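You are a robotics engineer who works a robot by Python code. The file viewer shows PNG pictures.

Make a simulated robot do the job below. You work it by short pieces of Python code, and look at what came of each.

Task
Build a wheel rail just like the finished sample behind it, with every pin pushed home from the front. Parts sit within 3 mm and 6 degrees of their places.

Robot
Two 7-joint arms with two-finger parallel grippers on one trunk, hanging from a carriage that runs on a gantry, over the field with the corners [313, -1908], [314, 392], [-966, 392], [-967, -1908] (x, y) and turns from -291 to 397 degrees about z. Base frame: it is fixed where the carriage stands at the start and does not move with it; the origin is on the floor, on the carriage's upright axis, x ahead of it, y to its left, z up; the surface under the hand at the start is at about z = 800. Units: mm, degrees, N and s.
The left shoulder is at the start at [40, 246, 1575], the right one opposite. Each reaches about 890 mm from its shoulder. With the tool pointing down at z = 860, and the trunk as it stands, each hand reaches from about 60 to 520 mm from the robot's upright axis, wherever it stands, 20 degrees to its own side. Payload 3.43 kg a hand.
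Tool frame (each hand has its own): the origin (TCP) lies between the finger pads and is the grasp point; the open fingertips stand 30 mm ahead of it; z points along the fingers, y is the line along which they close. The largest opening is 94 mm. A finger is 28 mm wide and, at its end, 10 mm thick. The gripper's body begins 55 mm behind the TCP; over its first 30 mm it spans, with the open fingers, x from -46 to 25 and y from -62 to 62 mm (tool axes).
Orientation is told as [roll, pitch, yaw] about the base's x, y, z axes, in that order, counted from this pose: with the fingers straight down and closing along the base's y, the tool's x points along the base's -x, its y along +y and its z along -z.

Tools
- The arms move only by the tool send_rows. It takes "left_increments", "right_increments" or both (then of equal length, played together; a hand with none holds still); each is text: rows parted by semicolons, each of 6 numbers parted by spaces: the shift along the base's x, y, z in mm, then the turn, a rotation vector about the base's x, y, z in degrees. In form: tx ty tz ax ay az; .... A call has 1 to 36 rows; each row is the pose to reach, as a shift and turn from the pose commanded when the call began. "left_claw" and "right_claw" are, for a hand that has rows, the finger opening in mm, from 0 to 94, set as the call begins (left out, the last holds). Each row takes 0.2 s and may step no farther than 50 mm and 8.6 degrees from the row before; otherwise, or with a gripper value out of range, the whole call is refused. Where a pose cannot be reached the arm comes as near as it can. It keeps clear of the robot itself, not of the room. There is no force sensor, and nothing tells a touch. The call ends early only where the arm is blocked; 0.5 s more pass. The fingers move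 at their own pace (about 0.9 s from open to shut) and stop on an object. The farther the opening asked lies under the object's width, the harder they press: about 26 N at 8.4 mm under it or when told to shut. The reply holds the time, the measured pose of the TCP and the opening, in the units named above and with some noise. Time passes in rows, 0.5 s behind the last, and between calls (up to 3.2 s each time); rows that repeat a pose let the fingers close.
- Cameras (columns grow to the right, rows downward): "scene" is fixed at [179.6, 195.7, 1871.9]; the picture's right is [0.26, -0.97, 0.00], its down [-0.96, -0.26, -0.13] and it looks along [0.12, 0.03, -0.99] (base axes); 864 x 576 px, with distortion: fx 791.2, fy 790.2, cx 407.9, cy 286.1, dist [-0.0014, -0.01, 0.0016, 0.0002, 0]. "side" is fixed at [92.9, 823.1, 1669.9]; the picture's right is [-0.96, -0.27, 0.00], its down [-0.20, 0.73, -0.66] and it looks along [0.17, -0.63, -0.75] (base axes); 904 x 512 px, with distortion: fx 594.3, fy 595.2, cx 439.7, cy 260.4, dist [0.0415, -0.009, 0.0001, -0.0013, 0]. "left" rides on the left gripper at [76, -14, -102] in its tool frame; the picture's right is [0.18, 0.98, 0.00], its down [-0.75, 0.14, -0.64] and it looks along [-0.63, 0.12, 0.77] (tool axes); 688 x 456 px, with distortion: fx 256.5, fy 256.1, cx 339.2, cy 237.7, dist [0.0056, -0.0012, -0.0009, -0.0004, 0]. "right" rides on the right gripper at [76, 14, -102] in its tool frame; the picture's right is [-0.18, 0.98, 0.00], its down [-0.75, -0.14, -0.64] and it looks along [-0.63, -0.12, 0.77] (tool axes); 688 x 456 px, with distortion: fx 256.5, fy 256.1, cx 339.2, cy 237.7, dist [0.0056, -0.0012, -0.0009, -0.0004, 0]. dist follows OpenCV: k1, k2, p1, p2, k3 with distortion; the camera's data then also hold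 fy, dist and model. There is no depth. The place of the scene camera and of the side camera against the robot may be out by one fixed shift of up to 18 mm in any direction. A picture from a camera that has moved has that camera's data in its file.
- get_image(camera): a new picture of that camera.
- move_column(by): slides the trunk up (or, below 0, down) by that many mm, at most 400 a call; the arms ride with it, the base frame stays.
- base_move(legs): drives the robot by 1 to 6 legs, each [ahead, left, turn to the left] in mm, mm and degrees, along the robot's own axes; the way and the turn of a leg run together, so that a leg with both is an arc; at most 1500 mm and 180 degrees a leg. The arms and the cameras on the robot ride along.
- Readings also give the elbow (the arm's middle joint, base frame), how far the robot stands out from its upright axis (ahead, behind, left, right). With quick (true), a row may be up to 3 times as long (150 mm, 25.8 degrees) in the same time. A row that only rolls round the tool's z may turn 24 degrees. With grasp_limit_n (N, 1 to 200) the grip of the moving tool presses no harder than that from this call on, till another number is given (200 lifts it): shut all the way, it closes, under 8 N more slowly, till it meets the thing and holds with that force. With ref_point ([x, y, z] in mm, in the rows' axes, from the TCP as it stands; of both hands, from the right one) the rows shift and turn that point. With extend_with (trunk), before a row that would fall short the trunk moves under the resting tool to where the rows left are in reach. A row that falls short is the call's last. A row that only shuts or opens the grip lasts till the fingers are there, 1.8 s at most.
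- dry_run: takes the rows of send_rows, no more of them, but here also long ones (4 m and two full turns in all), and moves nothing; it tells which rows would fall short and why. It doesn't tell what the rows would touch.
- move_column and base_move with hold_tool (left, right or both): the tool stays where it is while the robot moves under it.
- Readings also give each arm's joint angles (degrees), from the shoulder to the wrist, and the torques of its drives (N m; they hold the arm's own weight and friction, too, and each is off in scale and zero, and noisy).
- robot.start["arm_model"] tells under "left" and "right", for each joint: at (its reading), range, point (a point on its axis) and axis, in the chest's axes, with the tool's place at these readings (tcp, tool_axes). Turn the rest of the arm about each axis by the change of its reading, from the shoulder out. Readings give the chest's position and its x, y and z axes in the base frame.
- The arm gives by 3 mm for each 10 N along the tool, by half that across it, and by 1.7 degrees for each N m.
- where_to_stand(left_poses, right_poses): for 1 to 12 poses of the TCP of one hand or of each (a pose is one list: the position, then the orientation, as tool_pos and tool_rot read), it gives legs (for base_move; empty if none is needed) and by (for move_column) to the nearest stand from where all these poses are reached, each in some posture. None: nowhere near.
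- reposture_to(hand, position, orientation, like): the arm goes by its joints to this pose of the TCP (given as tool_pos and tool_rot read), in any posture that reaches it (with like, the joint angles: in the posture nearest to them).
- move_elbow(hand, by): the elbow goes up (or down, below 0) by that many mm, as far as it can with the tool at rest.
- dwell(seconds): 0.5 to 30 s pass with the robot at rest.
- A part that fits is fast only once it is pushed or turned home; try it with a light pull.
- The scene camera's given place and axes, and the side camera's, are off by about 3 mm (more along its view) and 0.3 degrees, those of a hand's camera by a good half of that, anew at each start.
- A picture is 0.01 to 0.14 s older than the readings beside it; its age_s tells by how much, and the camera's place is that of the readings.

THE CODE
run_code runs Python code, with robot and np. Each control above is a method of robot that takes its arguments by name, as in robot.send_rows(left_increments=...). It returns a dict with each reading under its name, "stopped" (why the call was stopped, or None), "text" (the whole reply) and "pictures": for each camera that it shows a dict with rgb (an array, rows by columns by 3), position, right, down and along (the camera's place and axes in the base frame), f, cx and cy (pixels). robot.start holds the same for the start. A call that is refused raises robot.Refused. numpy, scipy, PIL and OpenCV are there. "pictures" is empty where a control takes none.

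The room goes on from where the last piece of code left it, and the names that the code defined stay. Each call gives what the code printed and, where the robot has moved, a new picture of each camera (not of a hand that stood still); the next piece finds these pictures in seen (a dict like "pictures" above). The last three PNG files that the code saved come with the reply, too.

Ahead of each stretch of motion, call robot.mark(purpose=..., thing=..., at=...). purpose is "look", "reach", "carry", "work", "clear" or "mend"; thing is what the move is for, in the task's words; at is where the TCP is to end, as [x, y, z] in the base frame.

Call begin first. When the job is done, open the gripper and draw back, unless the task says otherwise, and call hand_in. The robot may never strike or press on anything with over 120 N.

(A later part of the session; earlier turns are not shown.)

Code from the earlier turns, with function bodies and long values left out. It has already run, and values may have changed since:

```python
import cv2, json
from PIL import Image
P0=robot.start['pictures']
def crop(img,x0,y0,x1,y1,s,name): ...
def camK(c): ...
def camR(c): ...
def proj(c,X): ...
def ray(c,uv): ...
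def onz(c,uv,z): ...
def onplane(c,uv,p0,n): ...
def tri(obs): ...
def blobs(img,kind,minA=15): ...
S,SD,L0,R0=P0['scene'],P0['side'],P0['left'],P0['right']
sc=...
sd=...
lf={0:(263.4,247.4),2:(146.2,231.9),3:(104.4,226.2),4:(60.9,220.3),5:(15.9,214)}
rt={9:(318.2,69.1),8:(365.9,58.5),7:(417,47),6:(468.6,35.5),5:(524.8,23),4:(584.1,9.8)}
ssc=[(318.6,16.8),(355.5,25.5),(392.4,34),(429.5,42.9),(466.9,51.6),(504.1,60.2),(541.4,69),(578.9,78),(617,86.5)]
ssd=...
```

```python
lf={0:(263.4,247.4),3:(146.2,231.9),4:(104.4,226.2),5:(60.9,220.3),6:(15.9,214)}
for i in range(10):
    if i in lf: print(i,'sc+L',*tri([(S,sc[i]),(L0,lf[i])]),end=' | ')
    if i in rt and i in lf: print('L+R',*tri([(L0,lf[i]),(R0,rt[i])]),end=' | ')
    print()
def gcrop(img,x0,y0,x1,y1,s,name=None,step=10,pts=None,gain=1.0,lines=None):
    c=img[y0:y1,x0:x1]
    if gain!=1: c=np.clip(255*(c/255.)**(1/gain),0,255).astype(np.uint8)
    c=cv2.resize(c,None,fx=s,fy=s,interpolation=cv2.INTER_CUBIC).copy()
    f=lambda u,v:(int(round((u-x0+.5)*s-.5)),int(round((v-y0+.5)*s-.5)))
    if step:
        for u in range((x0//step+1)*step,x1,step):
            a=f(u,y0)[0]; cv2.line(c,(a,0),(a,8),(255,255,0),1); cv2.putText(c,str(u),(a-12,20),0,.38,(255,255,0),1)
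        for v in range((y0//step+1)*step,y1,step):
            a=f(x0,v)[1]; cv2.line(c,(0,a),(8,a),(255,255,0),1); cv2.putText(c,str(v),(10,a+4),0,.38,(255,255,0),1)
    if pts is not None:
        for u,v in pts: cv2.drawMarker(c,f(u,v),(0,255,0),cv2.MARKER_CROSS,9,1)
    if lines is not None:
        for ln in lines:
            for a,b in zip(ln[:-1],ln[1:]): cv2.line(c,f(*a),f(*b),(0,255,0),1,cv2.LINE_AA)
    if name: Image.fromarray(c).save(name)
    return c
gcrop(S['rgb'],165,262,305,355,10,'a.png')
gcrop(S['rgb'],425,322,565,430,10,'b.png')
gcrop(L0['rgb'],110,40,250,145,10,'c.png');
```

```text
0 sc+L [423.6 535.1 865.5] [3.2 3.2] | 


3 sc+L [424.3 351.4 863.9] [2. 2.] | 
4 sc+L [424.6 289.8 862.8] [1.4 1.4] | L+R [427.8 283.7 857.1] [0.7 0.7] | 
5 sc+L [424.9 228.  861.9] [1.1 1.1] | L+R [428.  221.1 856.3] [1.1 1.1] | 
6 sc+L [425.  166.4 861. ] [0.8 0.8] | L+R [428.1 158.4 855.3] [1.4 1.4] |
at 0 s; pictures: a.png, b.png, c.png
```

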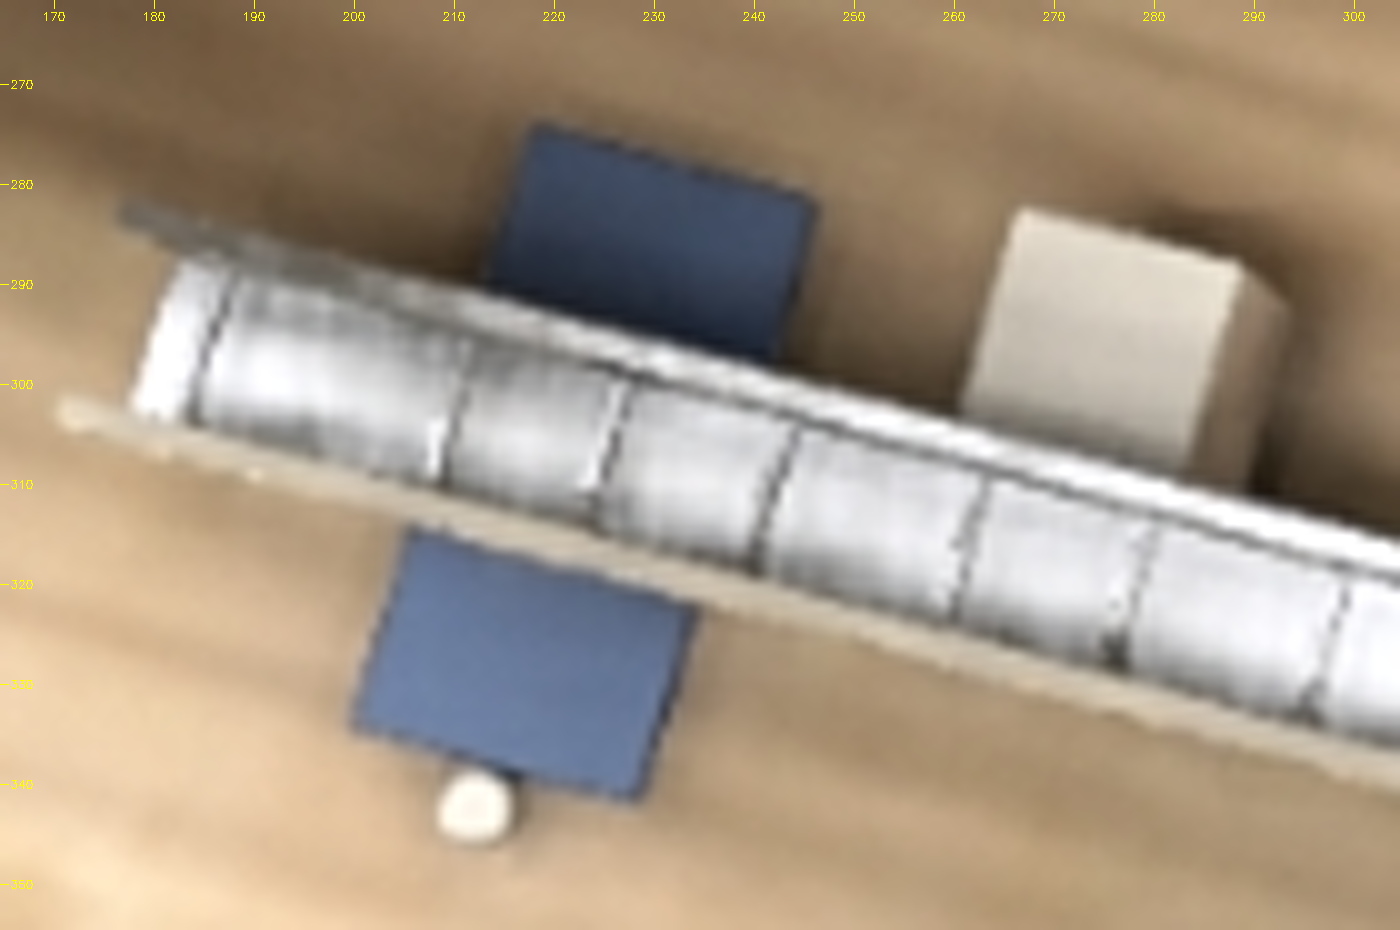

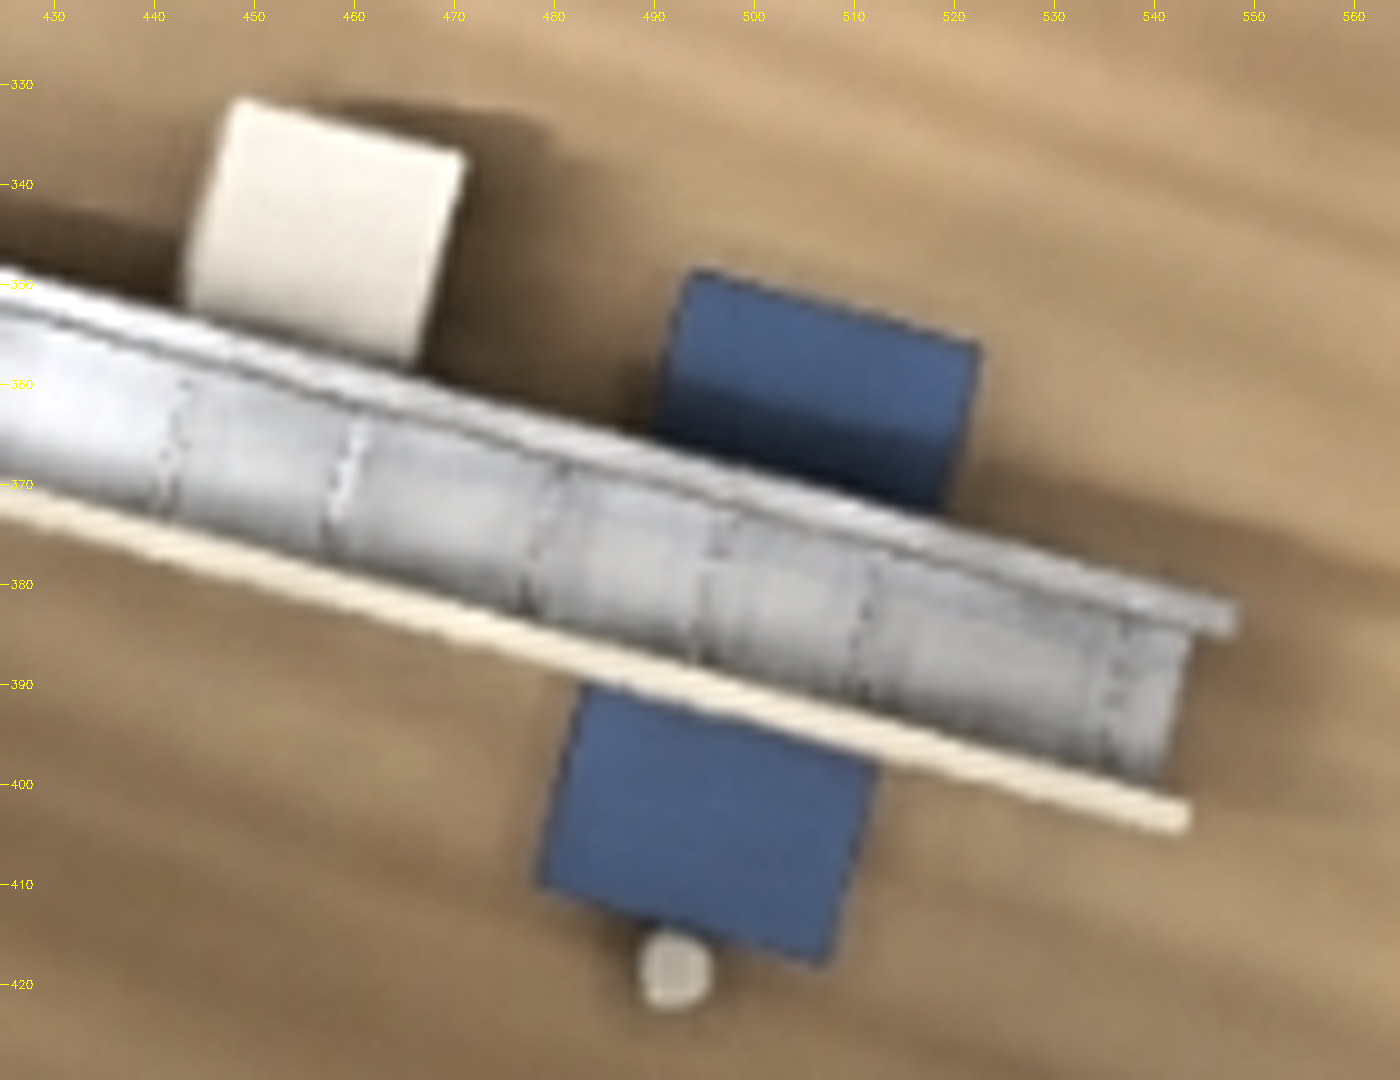

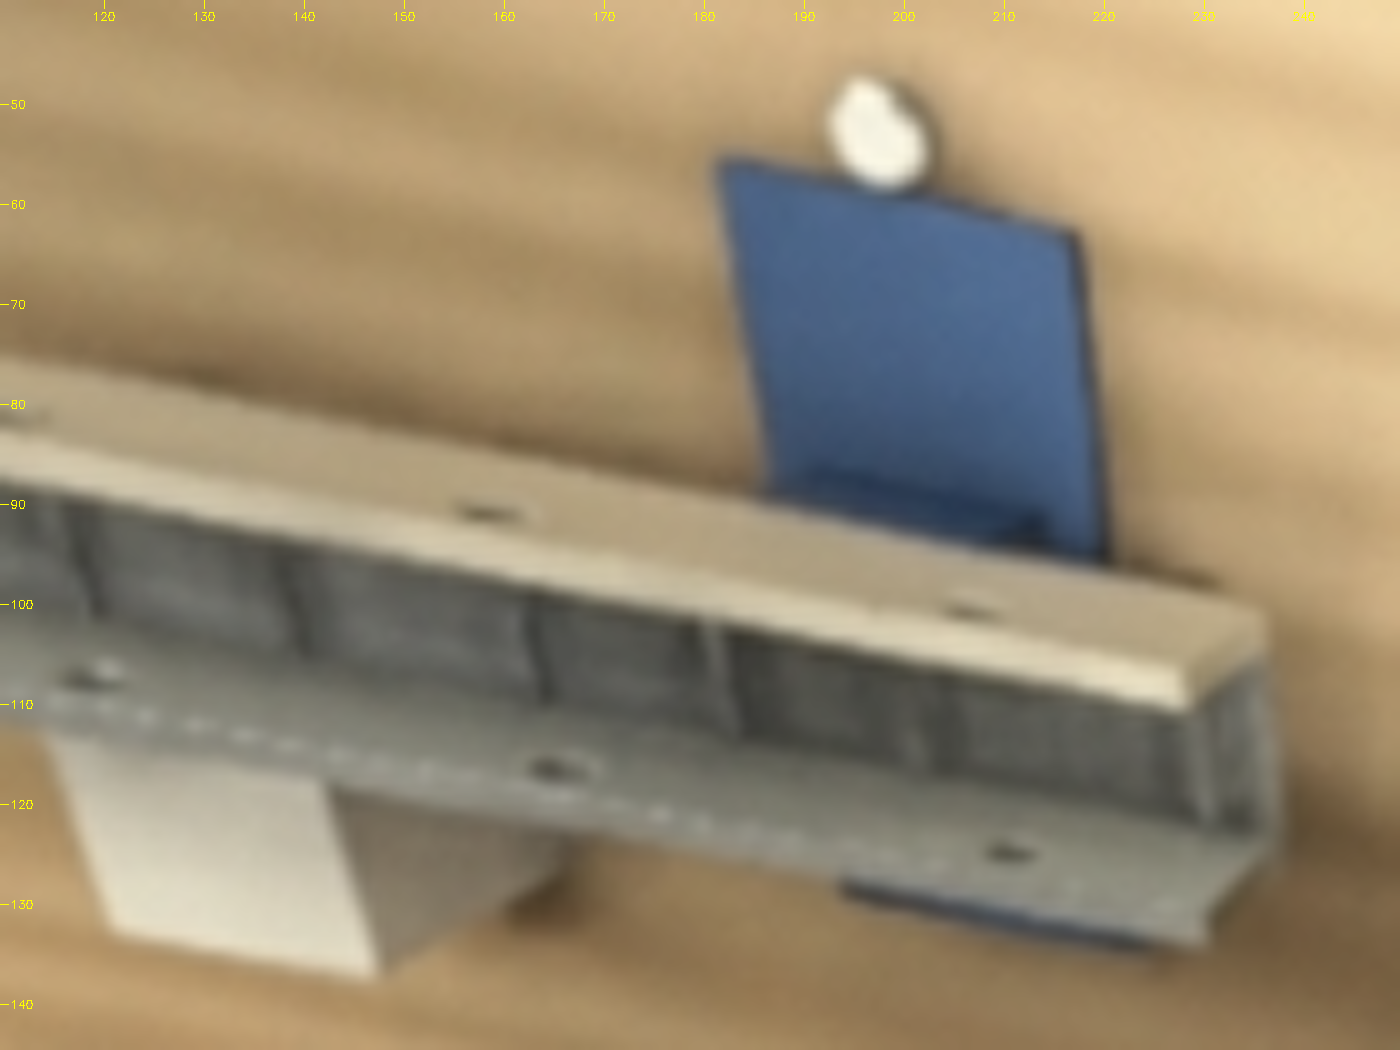

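```python
from scipy.optimize import least_squares
from scipy.spatial.transform import Rotation as Rot
def adj(c,dt,dr):
    c2=dict(c); R=Rot.from_rotvec(np.radians(dr)).as_matrix()
    c2['position']=np.array(c['position'])+dt
    for k in('right','down','along'): c2[k]=R@np.array(c[k])
    return c2
feat={}
for i in range(10):
    o={'S':sc[i],'SD':sd[i]}
    if i in lf:o['L']=lf[i]
    if i in rt:o['R']=rt[i]
    feat['pin%d'%i]=o
srt={0:(678.6,153.9),1:(637,161.8),2:(595.9,168.6),3:(556.6,175.5),4:(519.1,181.8),7:(414.3,200.1),8:(381.9,205.7),9:(350.8,211)}
slf={6:(22.2,314.3),5:(52.5,316.8),4:(81.8,319.1),3:(110.6,321.6)}
for i in range(10):
    o={'SD':ssd[i]}
    if i<9:o['S']=ssc[i]
    if i in srt:o['R']=srt[i]
    feat['sp%d'%i]=o
feat['bl']={'S':(187.5,96),'SD':(216,483),'L':(297,259.5)}
feat['br']={'S':(674,223),'SD':(377,176),'R':(282,120)}
feat['fw']={'S':(170.2,304.3),'L':(228,107.3)}
feat['rw']={'S':(177,281.5),'L':(230,134.3)}
feat['ft1']={'S':(199.7,334.5),'L':(217,63)}
feat['ft2']={'S':(228.5,342),'L':(181.3,55.3)}
feat['wb1']={'S':(266.5,282.3),'L':(147.7,137.5)}
feat['wb2']={'S':(288.7,287.7),'L':(121,133)}
feat['bfl']={'S':(106,356),'L':(321.5,22.5)}
cams={'S':S,'SD':SD,'L':L0,'R':R0}
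def BA(feat,cams,verbose=True):
    names=list(feat); cn=list(cams)
    X0=np.array([tri([(cams[k],uv) for k,uv in feat[n].items()])[0] for n in names])
    def unpack(p):
        sh=p[:3]; out={}
        for i,k in enumerate(cn):
            q=p[3+6*i:9+6*i]
            out[k]=adj(cams[k],q[:3]+(sh if k in('S','SD') else 0),q[3:])
        return out,p[3+6*len(cn):].reshape(-1,3)
    def res(p):
        cs,X=unpack(p); r=[p[:3]/10]
        for i,k in enumerate(cn):
            q=p[3+6*i:9+6*i]
            s=(3,.3) if k in('S','SD') else (1.5,.2)
            r+= [q[:3]/s[0],q[3:]/s[1]]
        for n,x in zip(names,X):
            for k,uv in feat[n].items(): r.append((proj(cs[k],x)[0]-uv)/0.5)
        return np.concatenate(r)
    p=least_squares(res,np.r_[np.zeros(3+6*len(cn)),X0.ravel()],loss='soft_l1').x
    cs,X=unpack(p)
    if verbose:
        print('shift',p[:3]);
        for i,k in enumerate(cn): print(k,np.round(p[3+6*i:9+6*i],2).tolist())
        for n,x in zip(names,X): print(n,x,{k:np.round(proj(cs[k],x)[0]-uv,1).tolist() for k,uv in feat[n].items()})
    return cs,dict(zip(names,X))
cs,XX=BA(feat,cams)
```

```text
shift [-1.5 -5.9 -0.6]
S [0.75, 0.55, -1.82, -0.17, -0.12, -0.06]
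SD [-0.9, -1.06, 1.73, -0.03, -0.23, -0.24]
L [-0.92, 0.08, 0.39, -0.0, 0.13, 0.06]
R [0.97, 0.04, -0.37, -0.07, -0.04, -0.2]
pin0 [429.4 531.4 855.3] {'S': [0.2, 0.0], 'SD': [0.2, 0.1], 'L': [0.2, 0.4]}
pin1 [429.3 469.3 856.3] {'S': [0.0, -0.1], 'SD': [0.1, 0.0]}
pin2 [429.2 407.  855.2] {'S': [-0.0, 0.0], 'SD': [-0.0, -0.0]}
pin3 [429.  344.8 855.7] {'S': [0.1, 0.1], 'SD': [0.2, -0.0], 'L': [0.1, 0.2]}
pin4 [429.  282.7 855.6] {'S': [-0.1, -0.3], 'SD': [-0.1, -0.1], 'L': [0.1, 0.2], 'R': [-0.3, -0.5]}
pin5 [428.9 220.2 854.8] {'S': [-0.0, -0.2], 'SD': [-0.1, -0.1], 'L': [0.0, -0.1], 'R': [-0.1, -0.2]}
pin6 [428.8 157.6 854. ] {'S': [0.4, -0.2], 'SD': [0.1, 0.2], 'L': [-0.0, -0.3], 'R': [0.3, 0.1]}
pin7 [428.1  95.9 854.9] {'S': [-0.0, -0.2], 'SD': [0.1, 0.0], 'R': [-0.1, -0.1]}
pin8 [428.1  33.1 853.9] {'S': [0.3, -0.0], 'SD': [0.1, 0.2], 'R': [0.2, -0.0]}
pin9 [427.9 -29.3 853.2] {'S': [-0.0, -0.0], 'SD': [0.3, 0.0], 'R': [0.0, 0.1]}
sp0 [600.1 416.4 921.7] {'SD': [0.0, -0.1], 'S': [-0.3, 0.2], 'R': [-0.1, 0.3]}
sp1 [601.1 368.2 922.2] {'SD': [0.0, -0.2], 'S': [-0.3, -0.1], 'R': [-0.1, -0.1]}
sp2 [602.3 320.  921.6] {'SD': [-0.0, -0.0], 'S': [-0.1, 0.2], 'R': [-0.0, 0.2]}
sp3 [603.4 271.8 921. ] {'SD': [0.1, 0.1], 'S': [0.0, -0.0], 'R': [0.0, 0.0]}
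sp4 [604.5 223.6 920.6] {'SD': [0.1, -0.0], 'S': [-0.2, 0.1], 'R': [-0.1, 0.2]}
sp5 [605.9 175.5 920.4] {'SD': [0.1, 0.0], 'S': [-0.0, -0.1]}
sp6 [606.7 127.4 920.3] {'SD': [-0.0, -0.0], 'S': [0.0, 0.0]}
sp7 [607.8  78.8 919.6] {'SD': [-0.0, 0.1], 'S': [0.2, 0.0], 'R': [0.2, 0.0]}
sp8 [608.9  30.2 919.6] {'SD': [-0.2, 0.0], 'S': [0.0, 0.3], 'R': [0.0, 0.2]}
sp9 [608.6 -17.7 920.4] {'SD': [-0.1, -0.1], 'R': [-0.0, -0.1]}
bl [489.2 586.2 813.7] {'S': [-0.2, 0.3], 'SD': [-0.8, 0.0], 'L': [-1.0, -0.3]}
br [ 488.1 -106.6  811.8] {'S': [0.0, 0.4], 'SD': [-0.8, -0.1], 'R': [0.0, 0.0]}
fw [203.8 501.4 883.7] {'S': [-0.0, -0.4], 'L': [-0.1, -0.3]}
rw [232.7 501.2 883.9] {'S': [0.1, 0.3], 'L': [0.1, 0.2]}
ft1 [176.4 471.4 820.7] {'S': [-0.0, -0.0], 'L': [-0.0, -0.0]}
ft2 [176.6 431.8 820.2] {'S': [-0.0, 0.0], 'L': [0.0, 0.0]}
wb1 [262.5 396.4 864.8] {'S': [0.0, 0.0], 'L': [0.0, 0.0]}
wb2 [262.8 366.8 865.1] {'S': [0.0, 0.2], 'L': [0.0, 0.2]}
bfl [117.9 585.8 813. ] {'S': [0.0, -0.7], 'L': [0.0, -0.3]}
at 0 s; pictures: none, as the robot has not moved
```

```python
Sa,SDa,La,Ra=cs['S'],cs['SD'],cs['L'],cs['R']
def ortho(c,o,u,v,ur,vr,s,name=None,img=None,step=10,gain=1.0,pts=None):
    # plane o + a*u + b*v ; picture right = a from ur[0] to ur[1], down = b from vr[0] to vr[1]
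    a=np.linspace(ur[0],ur[1],int(abs(ur[1]-ur[0])*s)+1); b=np.linspace(vr[0],vr[1],int(abs(vr[1]-vr[0])*s)+1)
    A,B=np.meshgrid(a,b)
    X=np.array(o,float)+A[...,None]*np.array(u,float)+B[...,None]*np.array(v,float)
    Xc=(X.reshape(-1,3)-c['position'])@camR(c).T
    x=Xc[:,0]/Xc[:,2];y=Xc[:,1]/Xc[:,2];r2=x*x+y*y;k1,k2,p1,p2,k3=c['dist']
    f=1+k1*r2+k2*r2*r2
    xd=x*f+2*p1*x*y+p2*(r2+2*x*x); yd=y*f+p1*(r2+2*y*y)+2*p2*x*y
    mu=(xd*c['f']+c['cx']).reshape(A.shape).astype(np.float32); mv=(yd*c['fy']+c['cy']).reshape(A.shape).astype(np.float32)
    im=cv2.remap(c['rgb'] if img is None else img,mu,mv,cv2.INTER_CUBIC)
    if gain!=1: im=np.clip(255*(im/255.)**(1/gain),0,255).astype(np.uint8)
    fa=lambda t:int(round((t-ur[0])/(ur[1]-ur[0])*(len(a)-1))); fb=lambda t:int(round((t-vr[0])/(vr[1]-vr[0])*(len(b)-1)))
    if step:
        for t in np.arange(np.ceil(min(ur)/step)*step,max(ur),step):
            cv2.line(im,(fa(t),0),(fa(t),8),(255,255,0),1); cv2.putText(im,'%g'%t,(fa(t)-12,20),0,.38,(255,255,0),1)
        for t in np.arange(np.ceil(min(vr)/step)*step,max(vr),step):
            cv2.line(im,(0,fb(t)),(8,fb(t)),(255,255,0),1); cv2.putText(im,'%g'%t,(10,fb(t)+4),0,.38,(255,255,0),1)
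    if pts is not None:
        for p,q in pts: cv2.drawMarker(im,(fa(p),fb(q)),(0,255,0),cv2.MARKER_CROSS,11,1)
    if name: Image.fromarray(im).save(name)
    return im
def top(c,z,yr,xr,s,name=None,**k): return ortho(c,(0,0,z),(0,1,0),(1,0,0),yr,xr,s,name,**k)
def front(c,x,yr,zr,s,name=None,**k): return ortho(c,(x,0,0),(0,1,0),(0,0,1),yr,zr,s,name,**k)
print(onz(Sa,(543,404.8),883),onz(Sa,(548.7,381.8),883),onz(Sa,(170.2,304.3),883))
for uv in [(206.5,100.7),(158.3,90.8),(109.5,81.3),(56.5,70.3),(1.5,60)]: print('front hole',onplane(La,uv,(203.8,0,0),(1,0,0)))
for uv in [(210.7,124.8),(165.5,116.6),(118.5,107.5),(69,98),(17,88.3)]: print('rear hole',onplane(La,uv,(230,0,0),(1,0,0)))
print('wall bottom',onplane(La,(236,101),(203.8,0,0),(1,0,0)))
top(Sa,883,(520,-10),(260,170),3,'a.png',step=20)
top(Sa,832,(560,-70),(380,310),2.5,'b.png',step=20)
front(La,203.8,(520,250),(900,810),5,'c.png');
```

```text
[202.2  20.6 883. ] [231.5  20.4 883. ] [203.3 501.4 883. ]
front hole [203.8 477.  876.6]
front hole [203.8 428.2 875.4]
front hole [203.8 381.9 876.1]
front hole [203.8 332.2 874.6]
front hole [203.8 285.5 876.6]
rear hole [230.  476.5 872.7]
rear hole [230.  428.4 873.6]
rear hole [230.  379.6 872.8]
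rear hole [230.  330.4 872.2]
rear hole [230.  281.3 872.5]
wall bottom [203.8 501.5 856.2]
at 0 s; pictures: a.png, b.png, c.png
```

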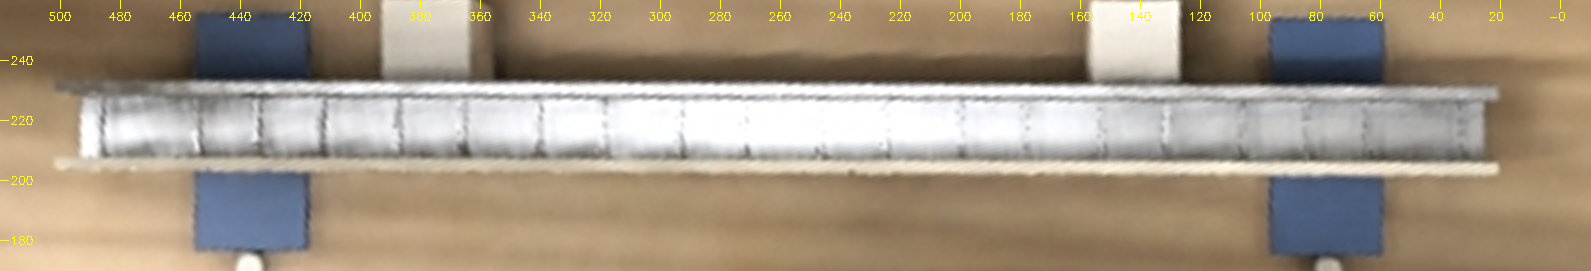

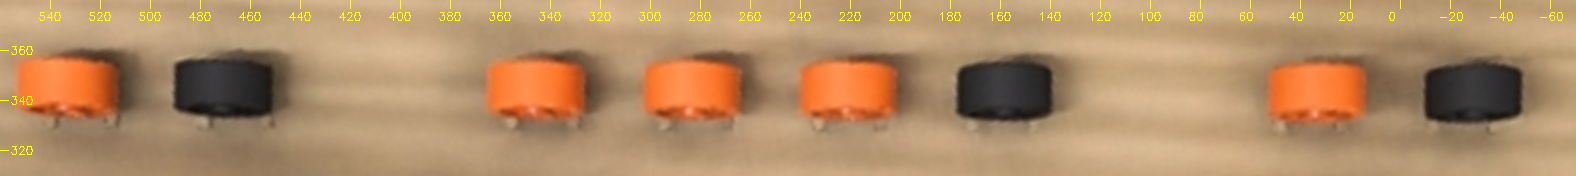

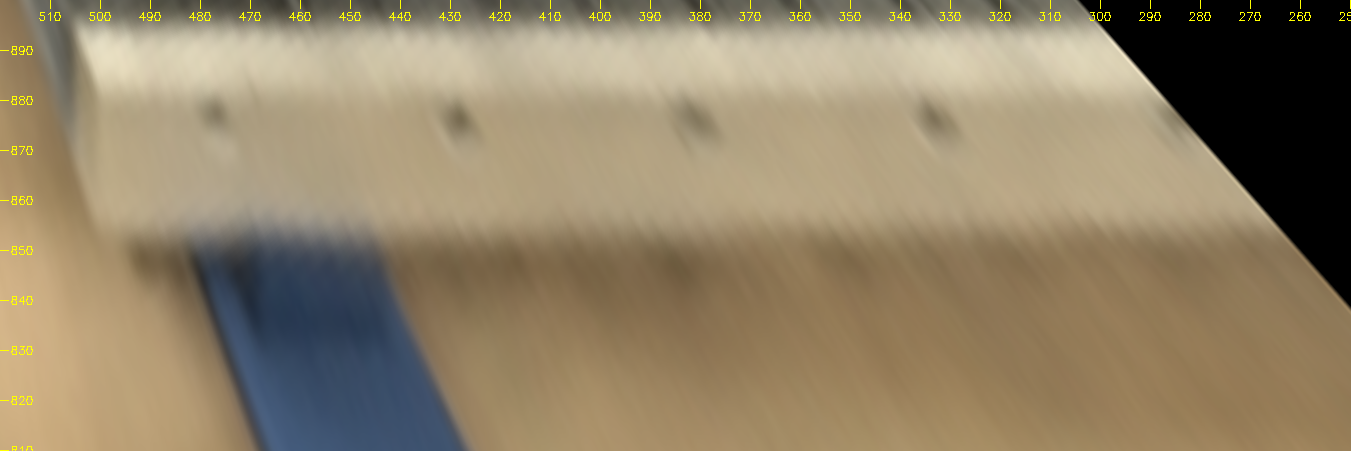

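```python
def multi(items,name,ncol=None):
    H=max(i.shape[0] for i in items);W=max(i.shape[1] for i in items)
    ncol=ncol or len(items); rows=[]
    for r in range(0,len(items),ncol):
        row=[np.pad(i,((0,H-i.shape[0]+4),(0,W-i.shape[1]+4),(0,0))) for i in items[r:r+ncol]]
        while len(row)<ncol: row.append(np.zeros_like(row[0]))
        rows.append(np.hstack(row))
    Image.fromarray(np.vstack(rows)).save(name)
multi([gcrop(S['rgb'],197,85,243,131,11,gain=1.4),gcrop(SD['rgb'],216,414,262,460,11,gain=1.4),gcrop(L0['rgb'],240,235,286,281,11,gain=1.4),
       gcrop(S['rgb'],637,50,683,96,11,gain=1.4),gcrop(SD['rgb'],266,125,312,171,11,gain=1.4),gcrop(R0['rgb'],330,202,376,248,11,gain=1.4)],'a.png',3)
multi([gcrop(S['rgb'],549,175,595,221,11),gcrop(SD['rgb'],333,192,379,238,11),gcrop(R0['rgb'],352,75,398,121,11),
       gcrop(S['rgb'],297,0,343,46,11),gcrop(SD['rgb'],150,304,196,350,11),gcrop(R0['rgb'],642,145,688,191,11)],'b.png',3)
multi([gcrop(SD['rgb'],305,5,385,105,8,gain=1.5),gcrop(SD['rgb'],245,385,305,470,9)],'c.png')
```

```text
at 0 s; pictures: a.png, b.png, c.png
```

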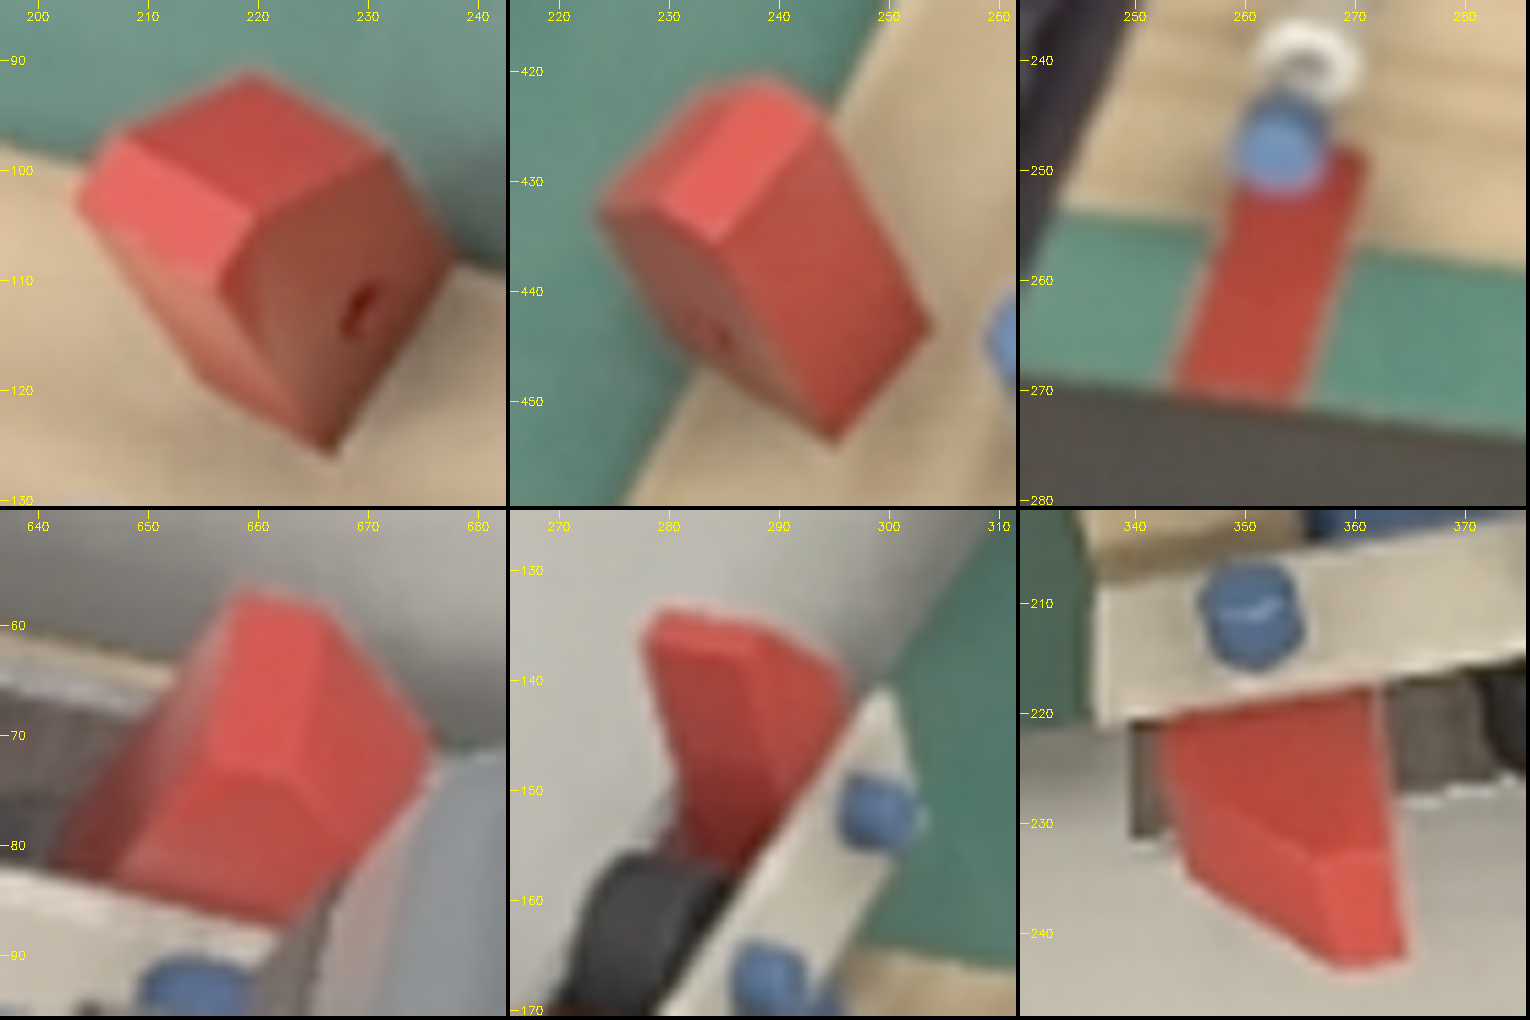

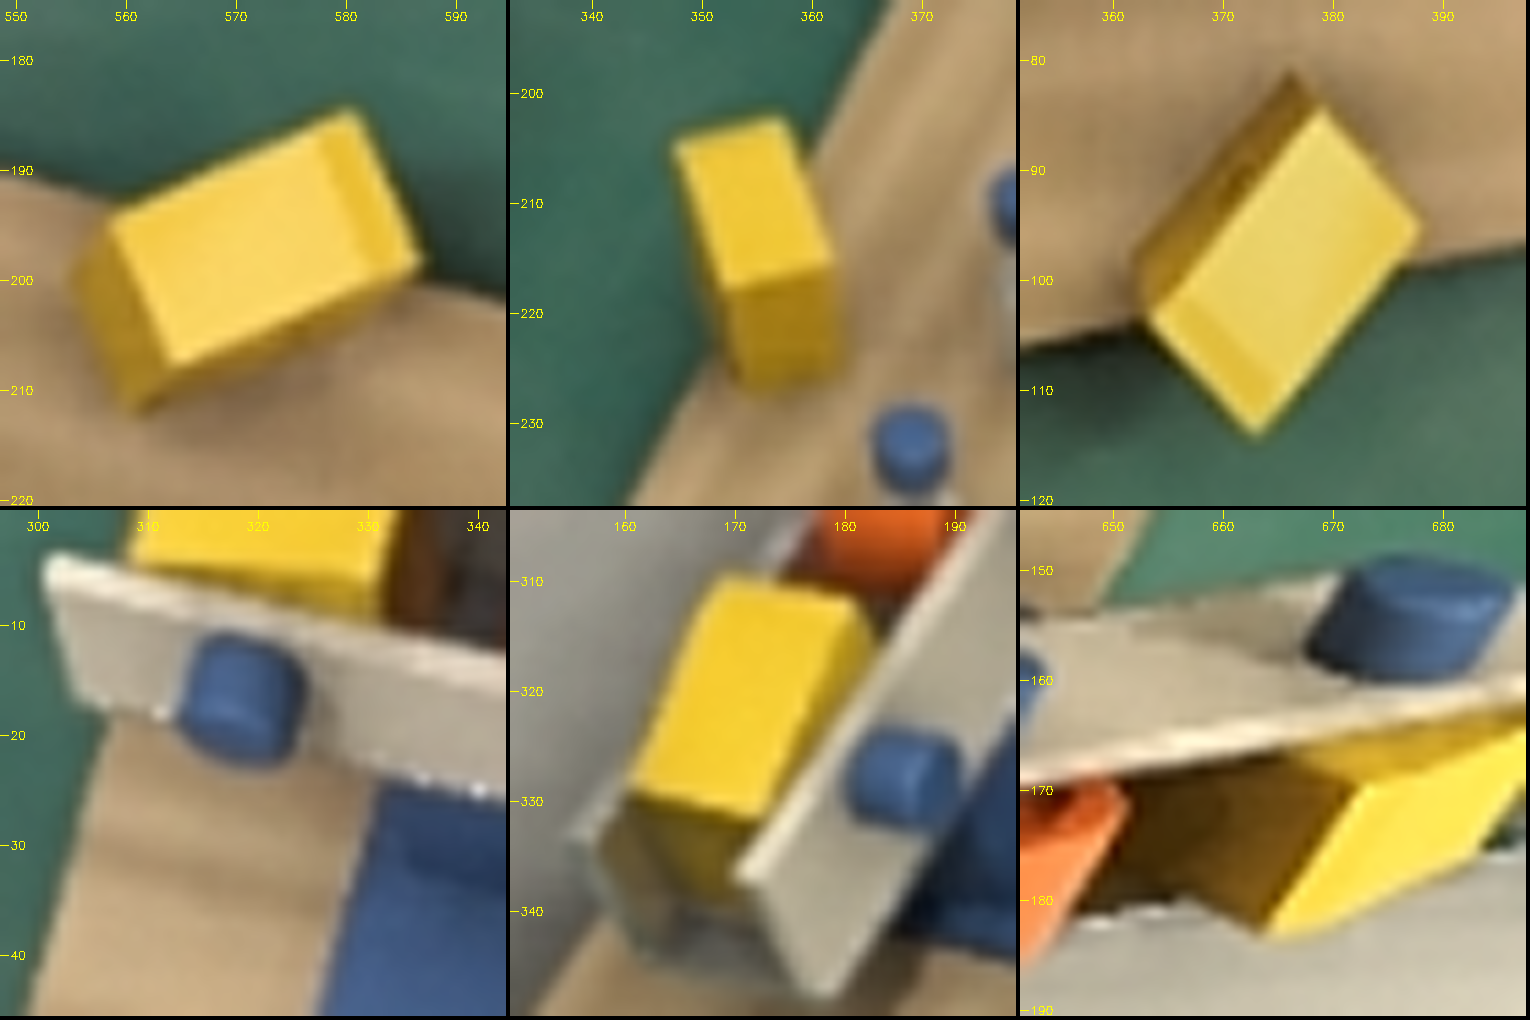

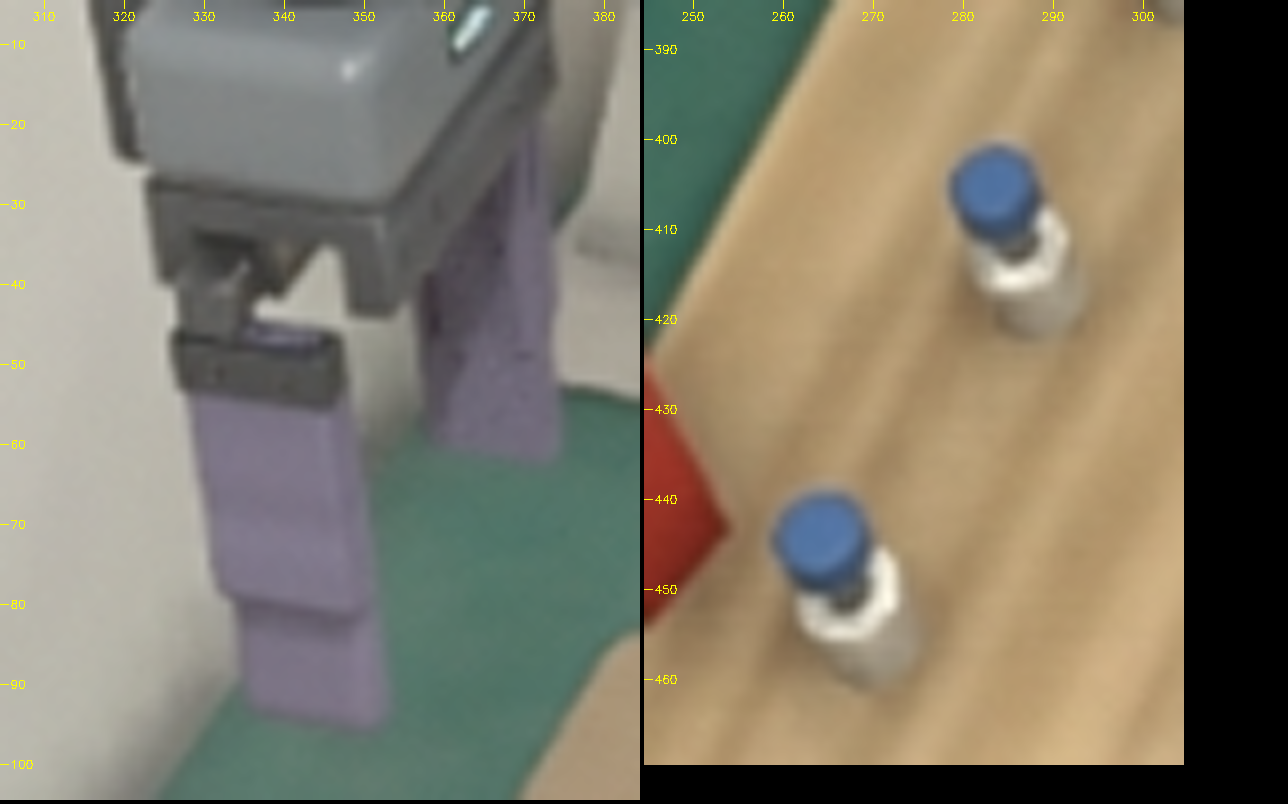

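```python
print('red top corners')
for a,b in [((206.8,96.8),(229,433.5)),((203.2,103),(234,436)),((216.3,110.5),(244.6,424.5)),((219.8,104),(239,420.3)),((226.8,126),(254,443.3)),((215,119.5),(245,454))]:
    print(*tri([(Sa,a),(SDa,b)]))
print('red low corners',onz(Sa,(226.8,126),812.5),onz(Sa,(238,108.5),812.5),onz(SDa,(245,454),812.5),onz(SDa,(254,443.3),812.5))
print('yellow')
for a,b,c in [((558.2,194),(352,218),(388.2,95.3)),((564.3,208),(362,215.5),(379,84)),((587.2,198.3),(357.3,202),(363,103.3)),((580.5,184.3),(347,204.7),(373,114.3))]:
    print(*tri([(Sa,a),(SDa,b),(Ra,c)]))
print(tri([(Sa,(560.7,212.5)),(Ra,(376,80.7))]))
print('sample yellow');
for uv in [(160.5,329),(172,331.5),(168.5,309.5),(180.5,311.5)]: print(onplane(SDa,uv,(611 if uv[0]>170 else 631,0,0),(1,0,0)))
print('sample red')
for a,b in [((655,73),(356.5,233.2)),((664.5,74.5),(362.5,232.5)),((658.3,56.8),(358.5,243.3)),((666,58.5),(364.8,242.3))]: print(*tri([(Sa,a),(Ra,b)]))
print('table edge',onz(Sa,(150,381),800),onz(Sa,(700,535),800))
print('wall',onz(Sa,(860,118),800),onz(SDa,(290,150),800),onz(SDa,(60,480),800))
AM=robot.start['arm_model']
def FK(h,q,chest=(0,0,1574.9)):
    m=AM[h]; R=np.eye(3); t=np.zeros(3); pts=[]
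    for i in range(7):
        p=np.array(m['point'][i]);a=np.array(m['axis'][i]);a=a/np.linalg.norm(a)
        pts.append(R@p+t)
        Ri=Rot.from_rotvec(a*np.radians(q[i]-m['at'][i])).as_matrix()
        t=R@(p-Ri@p)+t; R=R@Ri
    return R@np.array(m['tcp'])+t+chest, R@np.array(m['tool_axes']).T, np.array(pts)+chest
RD=np.diag([-1.,1,-1])
def Rz(a): return Rot.from_euler('z',a,degrees=True).as_matrix()
def Ry(a): return Rot.from_euler('y',a,degrees=True).as_matrix()
def Rx(a): return Rot.from_euler('x',a,degrees=True).as_matrix()
def rpy2R(r): return Rot.from_euler('xyz',r,degrees=True).as_matrix()@RD
def R2rpy(R): return Rot.from_matrix(R@RD.T).as_euler('xyz',degrees=True)
def IK(h,p,R,q0,chest,w=0.02):
    rg=np.array(AM[h]['range']); mid=rg.mean(1); half=(rg[:,1]-rg[:,0])/2
    def f(q):
        P,Q,_=FK(h,q,chest)
        return np.r_[P-p,Rot.from_matrix(Q@R.T).as_rotvec()*300,((q-mid)/half)**3*.5,(q-q0)*w*.1]
    s=least_squares(f,np.clip(q0,rg[:,0]+1,rg[:,1]-1),bounds=(rg[:,0],rg[:,1]))
    return s.x,np.linalg.norm(s.fun[:6])
RINS=Ry(-90)@Rz(180)@RD
print(RINS)
for ch in [(0,260,1400),(-80,260,1400),(-80,260,1330),(-130,260,1330)]:
    ch=np.array(ch,float);print('chest',ch)
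    q0=np.array([10,20,-20,80,0,-90,-120.])
    for p,R in [((429,-29,885),Rz(170)@RD),((429,220,885),Rz(180)@RD),((480,45,860),Rz(125)@RD),((218,477,915),Rz(90)@RD),((218,93,915),Rz(90)@RD),((125,45,874),RINS),((168,237,874),RINS)]:
        q,e=IK('right',np.array(p,float),R,q0,ch); print('  ',p,q,round(e,1),FK('right',q,ch)[2][3])
```

```text
red top corners
[475.7 537.  878.7] [0.3 0.3]
[466.4 538.8 879.6] [0. 0.]
[460.8 519.5 879.2] [0.3 0.3]
[469.9 516.8 882. ] [0. 0.]
[461.4 519.8 817.3] [0.2 0.2]
[466.3 538.2 817.6] [0.4 0.4]
red low corners [462.5 521.3 812.5] [490.7 513.5 812.5] [468.9 536.6 812.5] [463.8 518.2 812.5]
yellow
[477.5  59.4 844.5] [0.4 0.2 0.5]
[461.1  47.6 844.5] [0.1 0.1 0.2]
[478.9  22.7 853.8] [0.2 0.3 0.5]
[495.6  35.2 853.5] [0.4 0.6 0.5]
(array([461.4,  46.7, 815.9]), array([0.3, 0.3]))
sample yellow
[631.  430.6 927.5]
[611.  431.  929.1]
[631.  402.  939.1]
[611.  401.3 940. ]
sample red
[626.5  -9.5 950.7] [4.5 4.5]
[607.3  -6.4 982.1] [3.9 3.9]
[648.3  -9.3 949.3] [4.5 4.5]
[630.9  -5.5 975.3] [3.6 3.6]
table edge [ 99.4 523.2 800. ] [  93.1 -232.6  800. ]
wall [ 707.8 -331.1  800. ] [ 715.1 -152.9  800. ] [713.9 634.  800. ]
[[ 0. -0.  1.]
 [-0. -1.  0.]
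 [ 1. -0. -0.]]
chest [   0.  260. 1400.]
   (429, -29, 885) [   4.1   -5.5   20.7   94.1  -47.8  -98.8 -143. ] 0.0 [  93.3   35.  1064.7]
   (429, 220, 885) [   8.    -6.7  -18.1   85.4  -37.1  -96.4 -124.2] 0.0 [ 116.1   63.3 1072.1]
   (480, 45, 860) [  9.6  -0.6   1.8  82.  -29.8 -91.8 -96.9] 0.0 [ 127.4   16.3 1071.2]
   (218, 477, 915) [  7.4 -16.7 -71.1  79.5  12.3 -97.8 -30.3] 0.0 [  90.6  139.5 1088. ]
   (218, 93, 915) [-24.3  25.  -36.6 129.2  35.5 -96.2 -82.1] 0.0 [ -66.8 -112.2 1102.6]
   (125, 45, 874) [ -46.4   18.1  -39.8   83.2   63.9   46.8 -146.2] 0.0 [-181.   -72.1 1156.1]
   (168, 237, 874) [ -34.3   -1.4  -53.6   70.1   66.9   44.4 -159.5] 0.0 [-135.1   47.4 1110.3]
chest [ -80.  260. 1400.]
   (429, -29, 885) [  18.1    1.4   15.7   74.7  -54.   -94.3 -131.5] 0.0 [  93.8   -3.1 1087.7]
   (429, 220, 885) [  25.2   -7.   -15.8   63.5  -50.9  -89.3 -111.9] 0.0 [ 129.8   63.8 1109.5]
   (480, 45, 860) [ 27.6   3.8  -2.7  57.6 -42.8 -83.2 -81.7] 0.0 [ 144.3   -7.  1114.8]
   (218, 477, 915) [ 12.4 -21.1 -60.2  70.7   7.8 -95.1 -35.3] 0.0 [  41.   161.2 1104.3]
   (218, 93, 915) [ -16.1   13.9  -26.6  120.4   25.6 -100.8  -85.7] 0.0 [-105.4  -53.7 1073.1]
   (125, 45, 874) [ -37.3   22.1  -43.9   86.4   62.1   35.9 -149.1] 0.0 [-217.2  -93.4 1130.1]
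   (168, 237, 874) [ -24.6    0.6  -56.7   71.5   66.1   33.5 -160.7] 0.0 [-165.5   36.5 1084.6]
chest [ -80.  260. 1330.]
   (429, -29, 885) [  18.    -5.7   20.2   88.1  -40.8 -107.4 -148.4] 0.0 [  92.7   36.4 1017.6]
   (429, 220, 885) [  20.1  -12.   -12.4   79.2  -30.4 -103.4 -134.4] 0.0 [ 102.2   91.  1030.8]
   (480, 45, 860) [  23.3   -2.3    2.5   74.5  -21.7  -98.3 -104.9] 0.0 [ 122.8   25.8 1031.5]
   (218, 477, 915) [  15.6  -21.3  -63.8   79.5   18.2 -106.   -41.9] 0.0 [  55.2  163.2 1039.6]
   (218, 93, 915) [ -12.8   16.1  -26.9  130.1   21.5 -112.6  -79.9] 0.0 [ -86.   -66.7 1002.7]
   (125, 45, 874) [ -41.7   30.8  -47.9  104.3   64.    29.5 -157.1] 0.0 [-225.7 -139.9 1089.9]
   (168, 237, 874) [ -26.5    8.   -63.3   90.8   66.9   25.9 -172. ] 0.0 [-178.8   -5.3 1020. ]
chest [-130.  260. 1330.]
   (429, -29, 885) [  27.3   -1.8   19.1   73.6  -48.3 -103.7 -138.9] 0.0 [  91.8   14.2 1042.5]
   (429, 220, 885) [  32.1  -12.1   -7.8   62.1  -46.2  -98.2 -121. ] 0.0 [ 111.9   88.9 1066.7]
   (480, 45, 860) [ 36.4   0.9   2.4  54.3 -41.7 -91.  -85.7] 0.0 [ 136.4    7.2 1076.1]
   (218, 477, 915) [  18.8  -23.   -58.    74.4   17.6 -103.6  -46.4] 6.8 [  23.1  170.6 1050.1]
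   (218, 93, 915) [  -6.1   11.   -23.3  122.7   19.2 -113.8  -83.1] 0.0 [-97.1 -38.9 994. ]
   (125, 45, 874) [ -35.2   31.7  -48.4  104.6   62.1   23.3 -157.7] 0.0 [-246.2 -144.1 1072.3]
   (168, 237, 874) [ -20.3    7.7  -62.7   89.9   65.6   20.1 -171.7] 0.0 [-194.4   -4.2 1006.7]
at 0 s; pictures: none, as the robot has not moved
```

```python
rs=[robot.get_image(camera='left') for i in range(6)]
print(rs[0].keys()); print(rs[0]['text'])
for r in rs: print(r.get('time'),r.get('left_tool_pos'),r.get('left_tool_rot'),r['pictures']['left']['position'],np.round(r['pictures']['left']['along'],4).tolist())
RINS=Ry(-90)@RD
print(RINS)
for ch in [(0,0,1400),(-60,0,1400),(-60,0,1440),(-60,60,1400)]:
    ch=np.array(ch,float);print('chest',ch)
    q0=np.array([10,20,20,80,0,-90,0.])
    for p,R in [((429,-29,885),RD),((429,531,885),RD),((480,45,875),Rz(-54)@RD),((479,524,890),Rz(-16)@RD),((345,-29,872),Rz(-90)@RD),((345,532,872),Rz(-90)@RD),((218,477,960),Rz(-90)@RD),((218,237,960),Rz(-90)@RD),((218,45,915),Rz(-90)@RD),((125,45,874),RINS),((168,237,874),RINS),((125,477,874),RINS)]:
        q,e=IK('left',np.array(p,float),R,q0,ch); print('  ',p,q,round(e,1),FK('left',q,ch)[2][3])
```

```text
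dict_keys(['stopped', 'text', 'taken', 'pictures'])
taken
None None None [ 115.6  604.7 1182.1] [0.6321, 0.1172, -0.7661]
None None None [ 115.6  604.7 1182.1] [0.6321, 0.1172, -0.7661]
None None None [ 115.6  604.7 1182.1] [0.6321, 0.1172, -0.7661]
None None None [ 115.6  604.7 1182.1] [0.6321, 0.1172, -0.7661]
None None None [ 115.6  604.7 1182.1] [0.6321, 0.1172, -0.7661]
None None None [ 115.6  604.7 1182.1] [0.6321, 0.1172, -0.7661]
[[-0.  0.  1.]
 [ 0.  1.  0.]
 [-1.  0. -0.]]
chest [   0.    0. 1400.]
   (429, -29, 885) [ 11.9  -8.1 -36.3  79.8   8.5 -94.2  28.6] 0.0 [ 133.5  179.9 1079.7]
   (429, 531, 885) [ 13.2   9.3  39.7  77.6 -21.4 -93.9 -19.2] 0.0 [ 139.   320.7 1083.1]
   (480, 45, 875) [ 15.1  -6.4 -19.9  75.6 -20.3 -92.1 -12.9] 0.0 [ 156.   197.8 1083.8]
   (479, 524, 890) [ 20.3  14.3  35.2  66.3 -35.  -91.1 -18.7] 0.0 [ 176.3  347.3 1105.1]
   (345, -29, 872) [  1.9  -2.3 -40.2  91.8  -7.  -94.8 -42.8] 0.0 [  74.9  212.2 1063.3]
   (345, 532, 872) [  6.9   3.3  53.7  87.  -44.4 -95.2 -99.3] 0.0 [  98.9  290.8 1067.9]
   (218, 477, 960) [ -12.9   -9.4   46.5  124.     9.5 -108.6 -146.3] 0.0 [ -14.7  213.2 1065.8]
   (218, 237, 960) [ -33.6   20.3  -17.5  138.2   32.3 -101.7  -95.9] 0.0 [-113.   354.8 1116.2]
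   (218, 45, 915) [ -14.2   15.7  -46.7  121.1    0.3 -100.1  -41.6] 0.0 [ -20.9  315.8 1072.6]
   (125, 45, 874) [-44.5  -2.3 -42.4  74.6  53.6  55.1  14.2] 0.0 [-180.3  211.8 1143. ]
   (168, 237, 874) [-46.5  18.6 -31.9  87.8  52.2  44.8  28.5] 0.0 [-178.4  338.6 1156. ]
   (125, 477, 874) [-45.4   7.   39.6  72.7 -46.7  58.4  -7.9] 0.0 [-180.8  307.3 1148.4]
chest [ -60.    0. 1400.]
   (429, -29, 885) [ 21.1 -11.7 -27.5  66.5 -11.5 -90.5  41.2] 0.0 [ 124.3  163.2 1103.3]
   (429, 531, 885) [ 22.1  16.5  33.3  61.6 -34.3 -88.7  -2.4] 0.0 [ 124.7  358.6 1113.3]
   (480, 45, 875) [ 31.3  -5.9 -18.6  53.8 -44.9 -83.4   9.7] 0.0 [ 179.8  201.2 1128.3]
   (479, 524, 890) [ 31.8  22.1  23.2  46.  -38.8 -82.1  -8.7] 0.0 [ 167.3  385.1 1152.2]
   (345, -29, 872) [  9.   -6.9 -33.1  81.8 -15.5 -93.2 -40.7] 0.0 [  57.9  188.4 1073.9]
   (345, 532, 872) [ 12.1  10.1  45.5  76.  -46.5 -92.3 -89.9] 0.0 [  70.4  327.4 1082.2]
   (218, 477, 960) [  -6.3   -5.8   43.6  117.9    0.4 -109.3 -134.3] 0.0 [ -34.9  233.1 1060.3]
   (218, 237, 960) [ -24.    11.4  -11.2  131.2   20.4 -106.4  -94.8] 0.0 [-127.3  307.3 1082.9]
   (218, 45, 915) [  -9.7    9.4  -40.8  115.     3.2 -101.6  -51.5] 0.0 [ -53.7  281.3 1063.3]
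   (125, 45, 874) [-38.4  -0.4 -44.4  77.3  52.8  46.8  12.4] 0.0 [-212.7  221.9 1120.6]
   (168, 237, 874) [-40.4  20.  -32.5  89.3  49.2  38.   26.3] 0.0 [-210.1  346.5 1136.2]
   (125, 477, 874) [-40.6   6.3  39.2  76.  -42.8  51.3  -4.2] 0.0 [-219.3  303.  1130.1]
chest [ -60.    0. 1440.]
   (429, -29, 885) [ 26.2  -9.8 -29.1  55.  -31.9 -81.2  61.8] 0.0 [ 150.8  173.6 1154.9]
   (429, 531, 885) [ 22.7  20.4  27.3  51.8 -36.4 -79.3   2.9] 0.0 [ 126.1  378.  1162.4]
   (480, 45, 875) [ 34.4  -4.6 -25.7  44.1 -40.8 -73.4   9.6] 0.0 [ 193.6  205.7 1178.3]
   (479, 524, 890) [ 33.1  22.4  19.1  37.8 -27.7 -74.7 -17.5] 0.0 [ 173.5  384.6 1196.8]
   (345, -29, 872) [ 14.   -5.3 -33.4  71.3 -38.8 -84.7 -17.7] 0.0 [  86.4  197.7 1120.5]
   (345, 532, 872) [ 10.1  16.4  37.9  66.7 -51.  -81.8 -79.7] 0.0 [  60.4  360.3 1129.7]
   (218, 477, 960) [  -4.3   -9.3   49.   112.5  -12.7 -102.9 -127.2] 0.0 [ -25.2  214.6 1101.3]
   (218, 237, 960) [-25.5   7.6  -9.1 125.6  17.7 -99.5 -95.9] 0.0 [-137.2  286.3 1123.1]
   (218, 45, 915) [-11.2   8.2 -37.7 109.   -5.  -95.2 -46.5] 0.0 [ -61.4  275.7 1103.6]
   (125, 45, 874) [-35.5  -6.  -37.4  65.6  49.3  53.9  15.2] 0.0 [-194.3  191.8 1152.9]
   (168, 237, 874) [-37.   14.4 -28.7  78.5  45.8  44.2  28. ] 0.0 [-197.8  315.9 1158.4]
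   (125, 477, 874) [-36.6  11.   32.8  64.2 -39.7  58.   -6.4] 0.0 [-195.5  327.4 1160.1]
chest [ -60.   60. 1400.]
   (429, -29, 885) [ 29.3 -16.3 -30.7  52.7 -28.3 -85.2  62.5] 0.0 [ 160.5  196.1 1133.4]
   (429, 531, 885) [ 17.9   9.4  29.8  71.9 -25.5 -92.3  -5.6] 0.0 [ 107.9  377.1 1092.8]
   (480, 45, 875) [ 37.3 -10.3 -26.1  43.5 -42.8 -78.2  15.1] 0.0 [ 202.8  231.9 1153.8]
   (479, 524, 890) [ 27.2  15.1  23.6  57.2 -38.5 -87.4  -5.3] 0.0 [ 153.5  406.3 1125. ]
   (345, -29, 872) [ 15.  -11.9 -37.   71.4 -25.  -90.6 -26.4] 0.0 [  88.9  217.8 1090. ]
   (345, 532, 872) [  8.4   3.3  41.2  84.9 -42.1 -94.6 -89.2] 0.0 [  52.7  346.3 1070. ]
   (218, 477, 960) [ -16.    -2.9   27.7  123.7   15.3 -108.8 -131.9] 0.0 [ -86.8  303.8 1066.4]
   (218, 237, 960) [ -20.    14.   -22.4  130.1   15.9 -106.8  -79.4] 0.0 [-106.3  376.4 1078.5]
   (218, 45, 915) [  -3.8    5.1  -48.4  108.4    2.4 -102.1  -43.7] 0.0 [ -22.   312.9 1059.8]
   (125, 45, 874) [-36.5  -8.8 -45.1  69.4  52.7  50.6   9.4] 0.0 [-199.4  232.7 1120.4]
   (168, 237, 874) [-38.4  14.8 -37.2  88.   49.9  38.3  20.6] 0.0 [-207.2  374.3 1124.2]
   (125, 477, 874) [-44.5   0.9  33.1  83.4 -36.3  49.9  -4.2] 0.0 [-238.4  328.7 1140.1]
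at 0 s; pictures: none, as the robot has not moved
```

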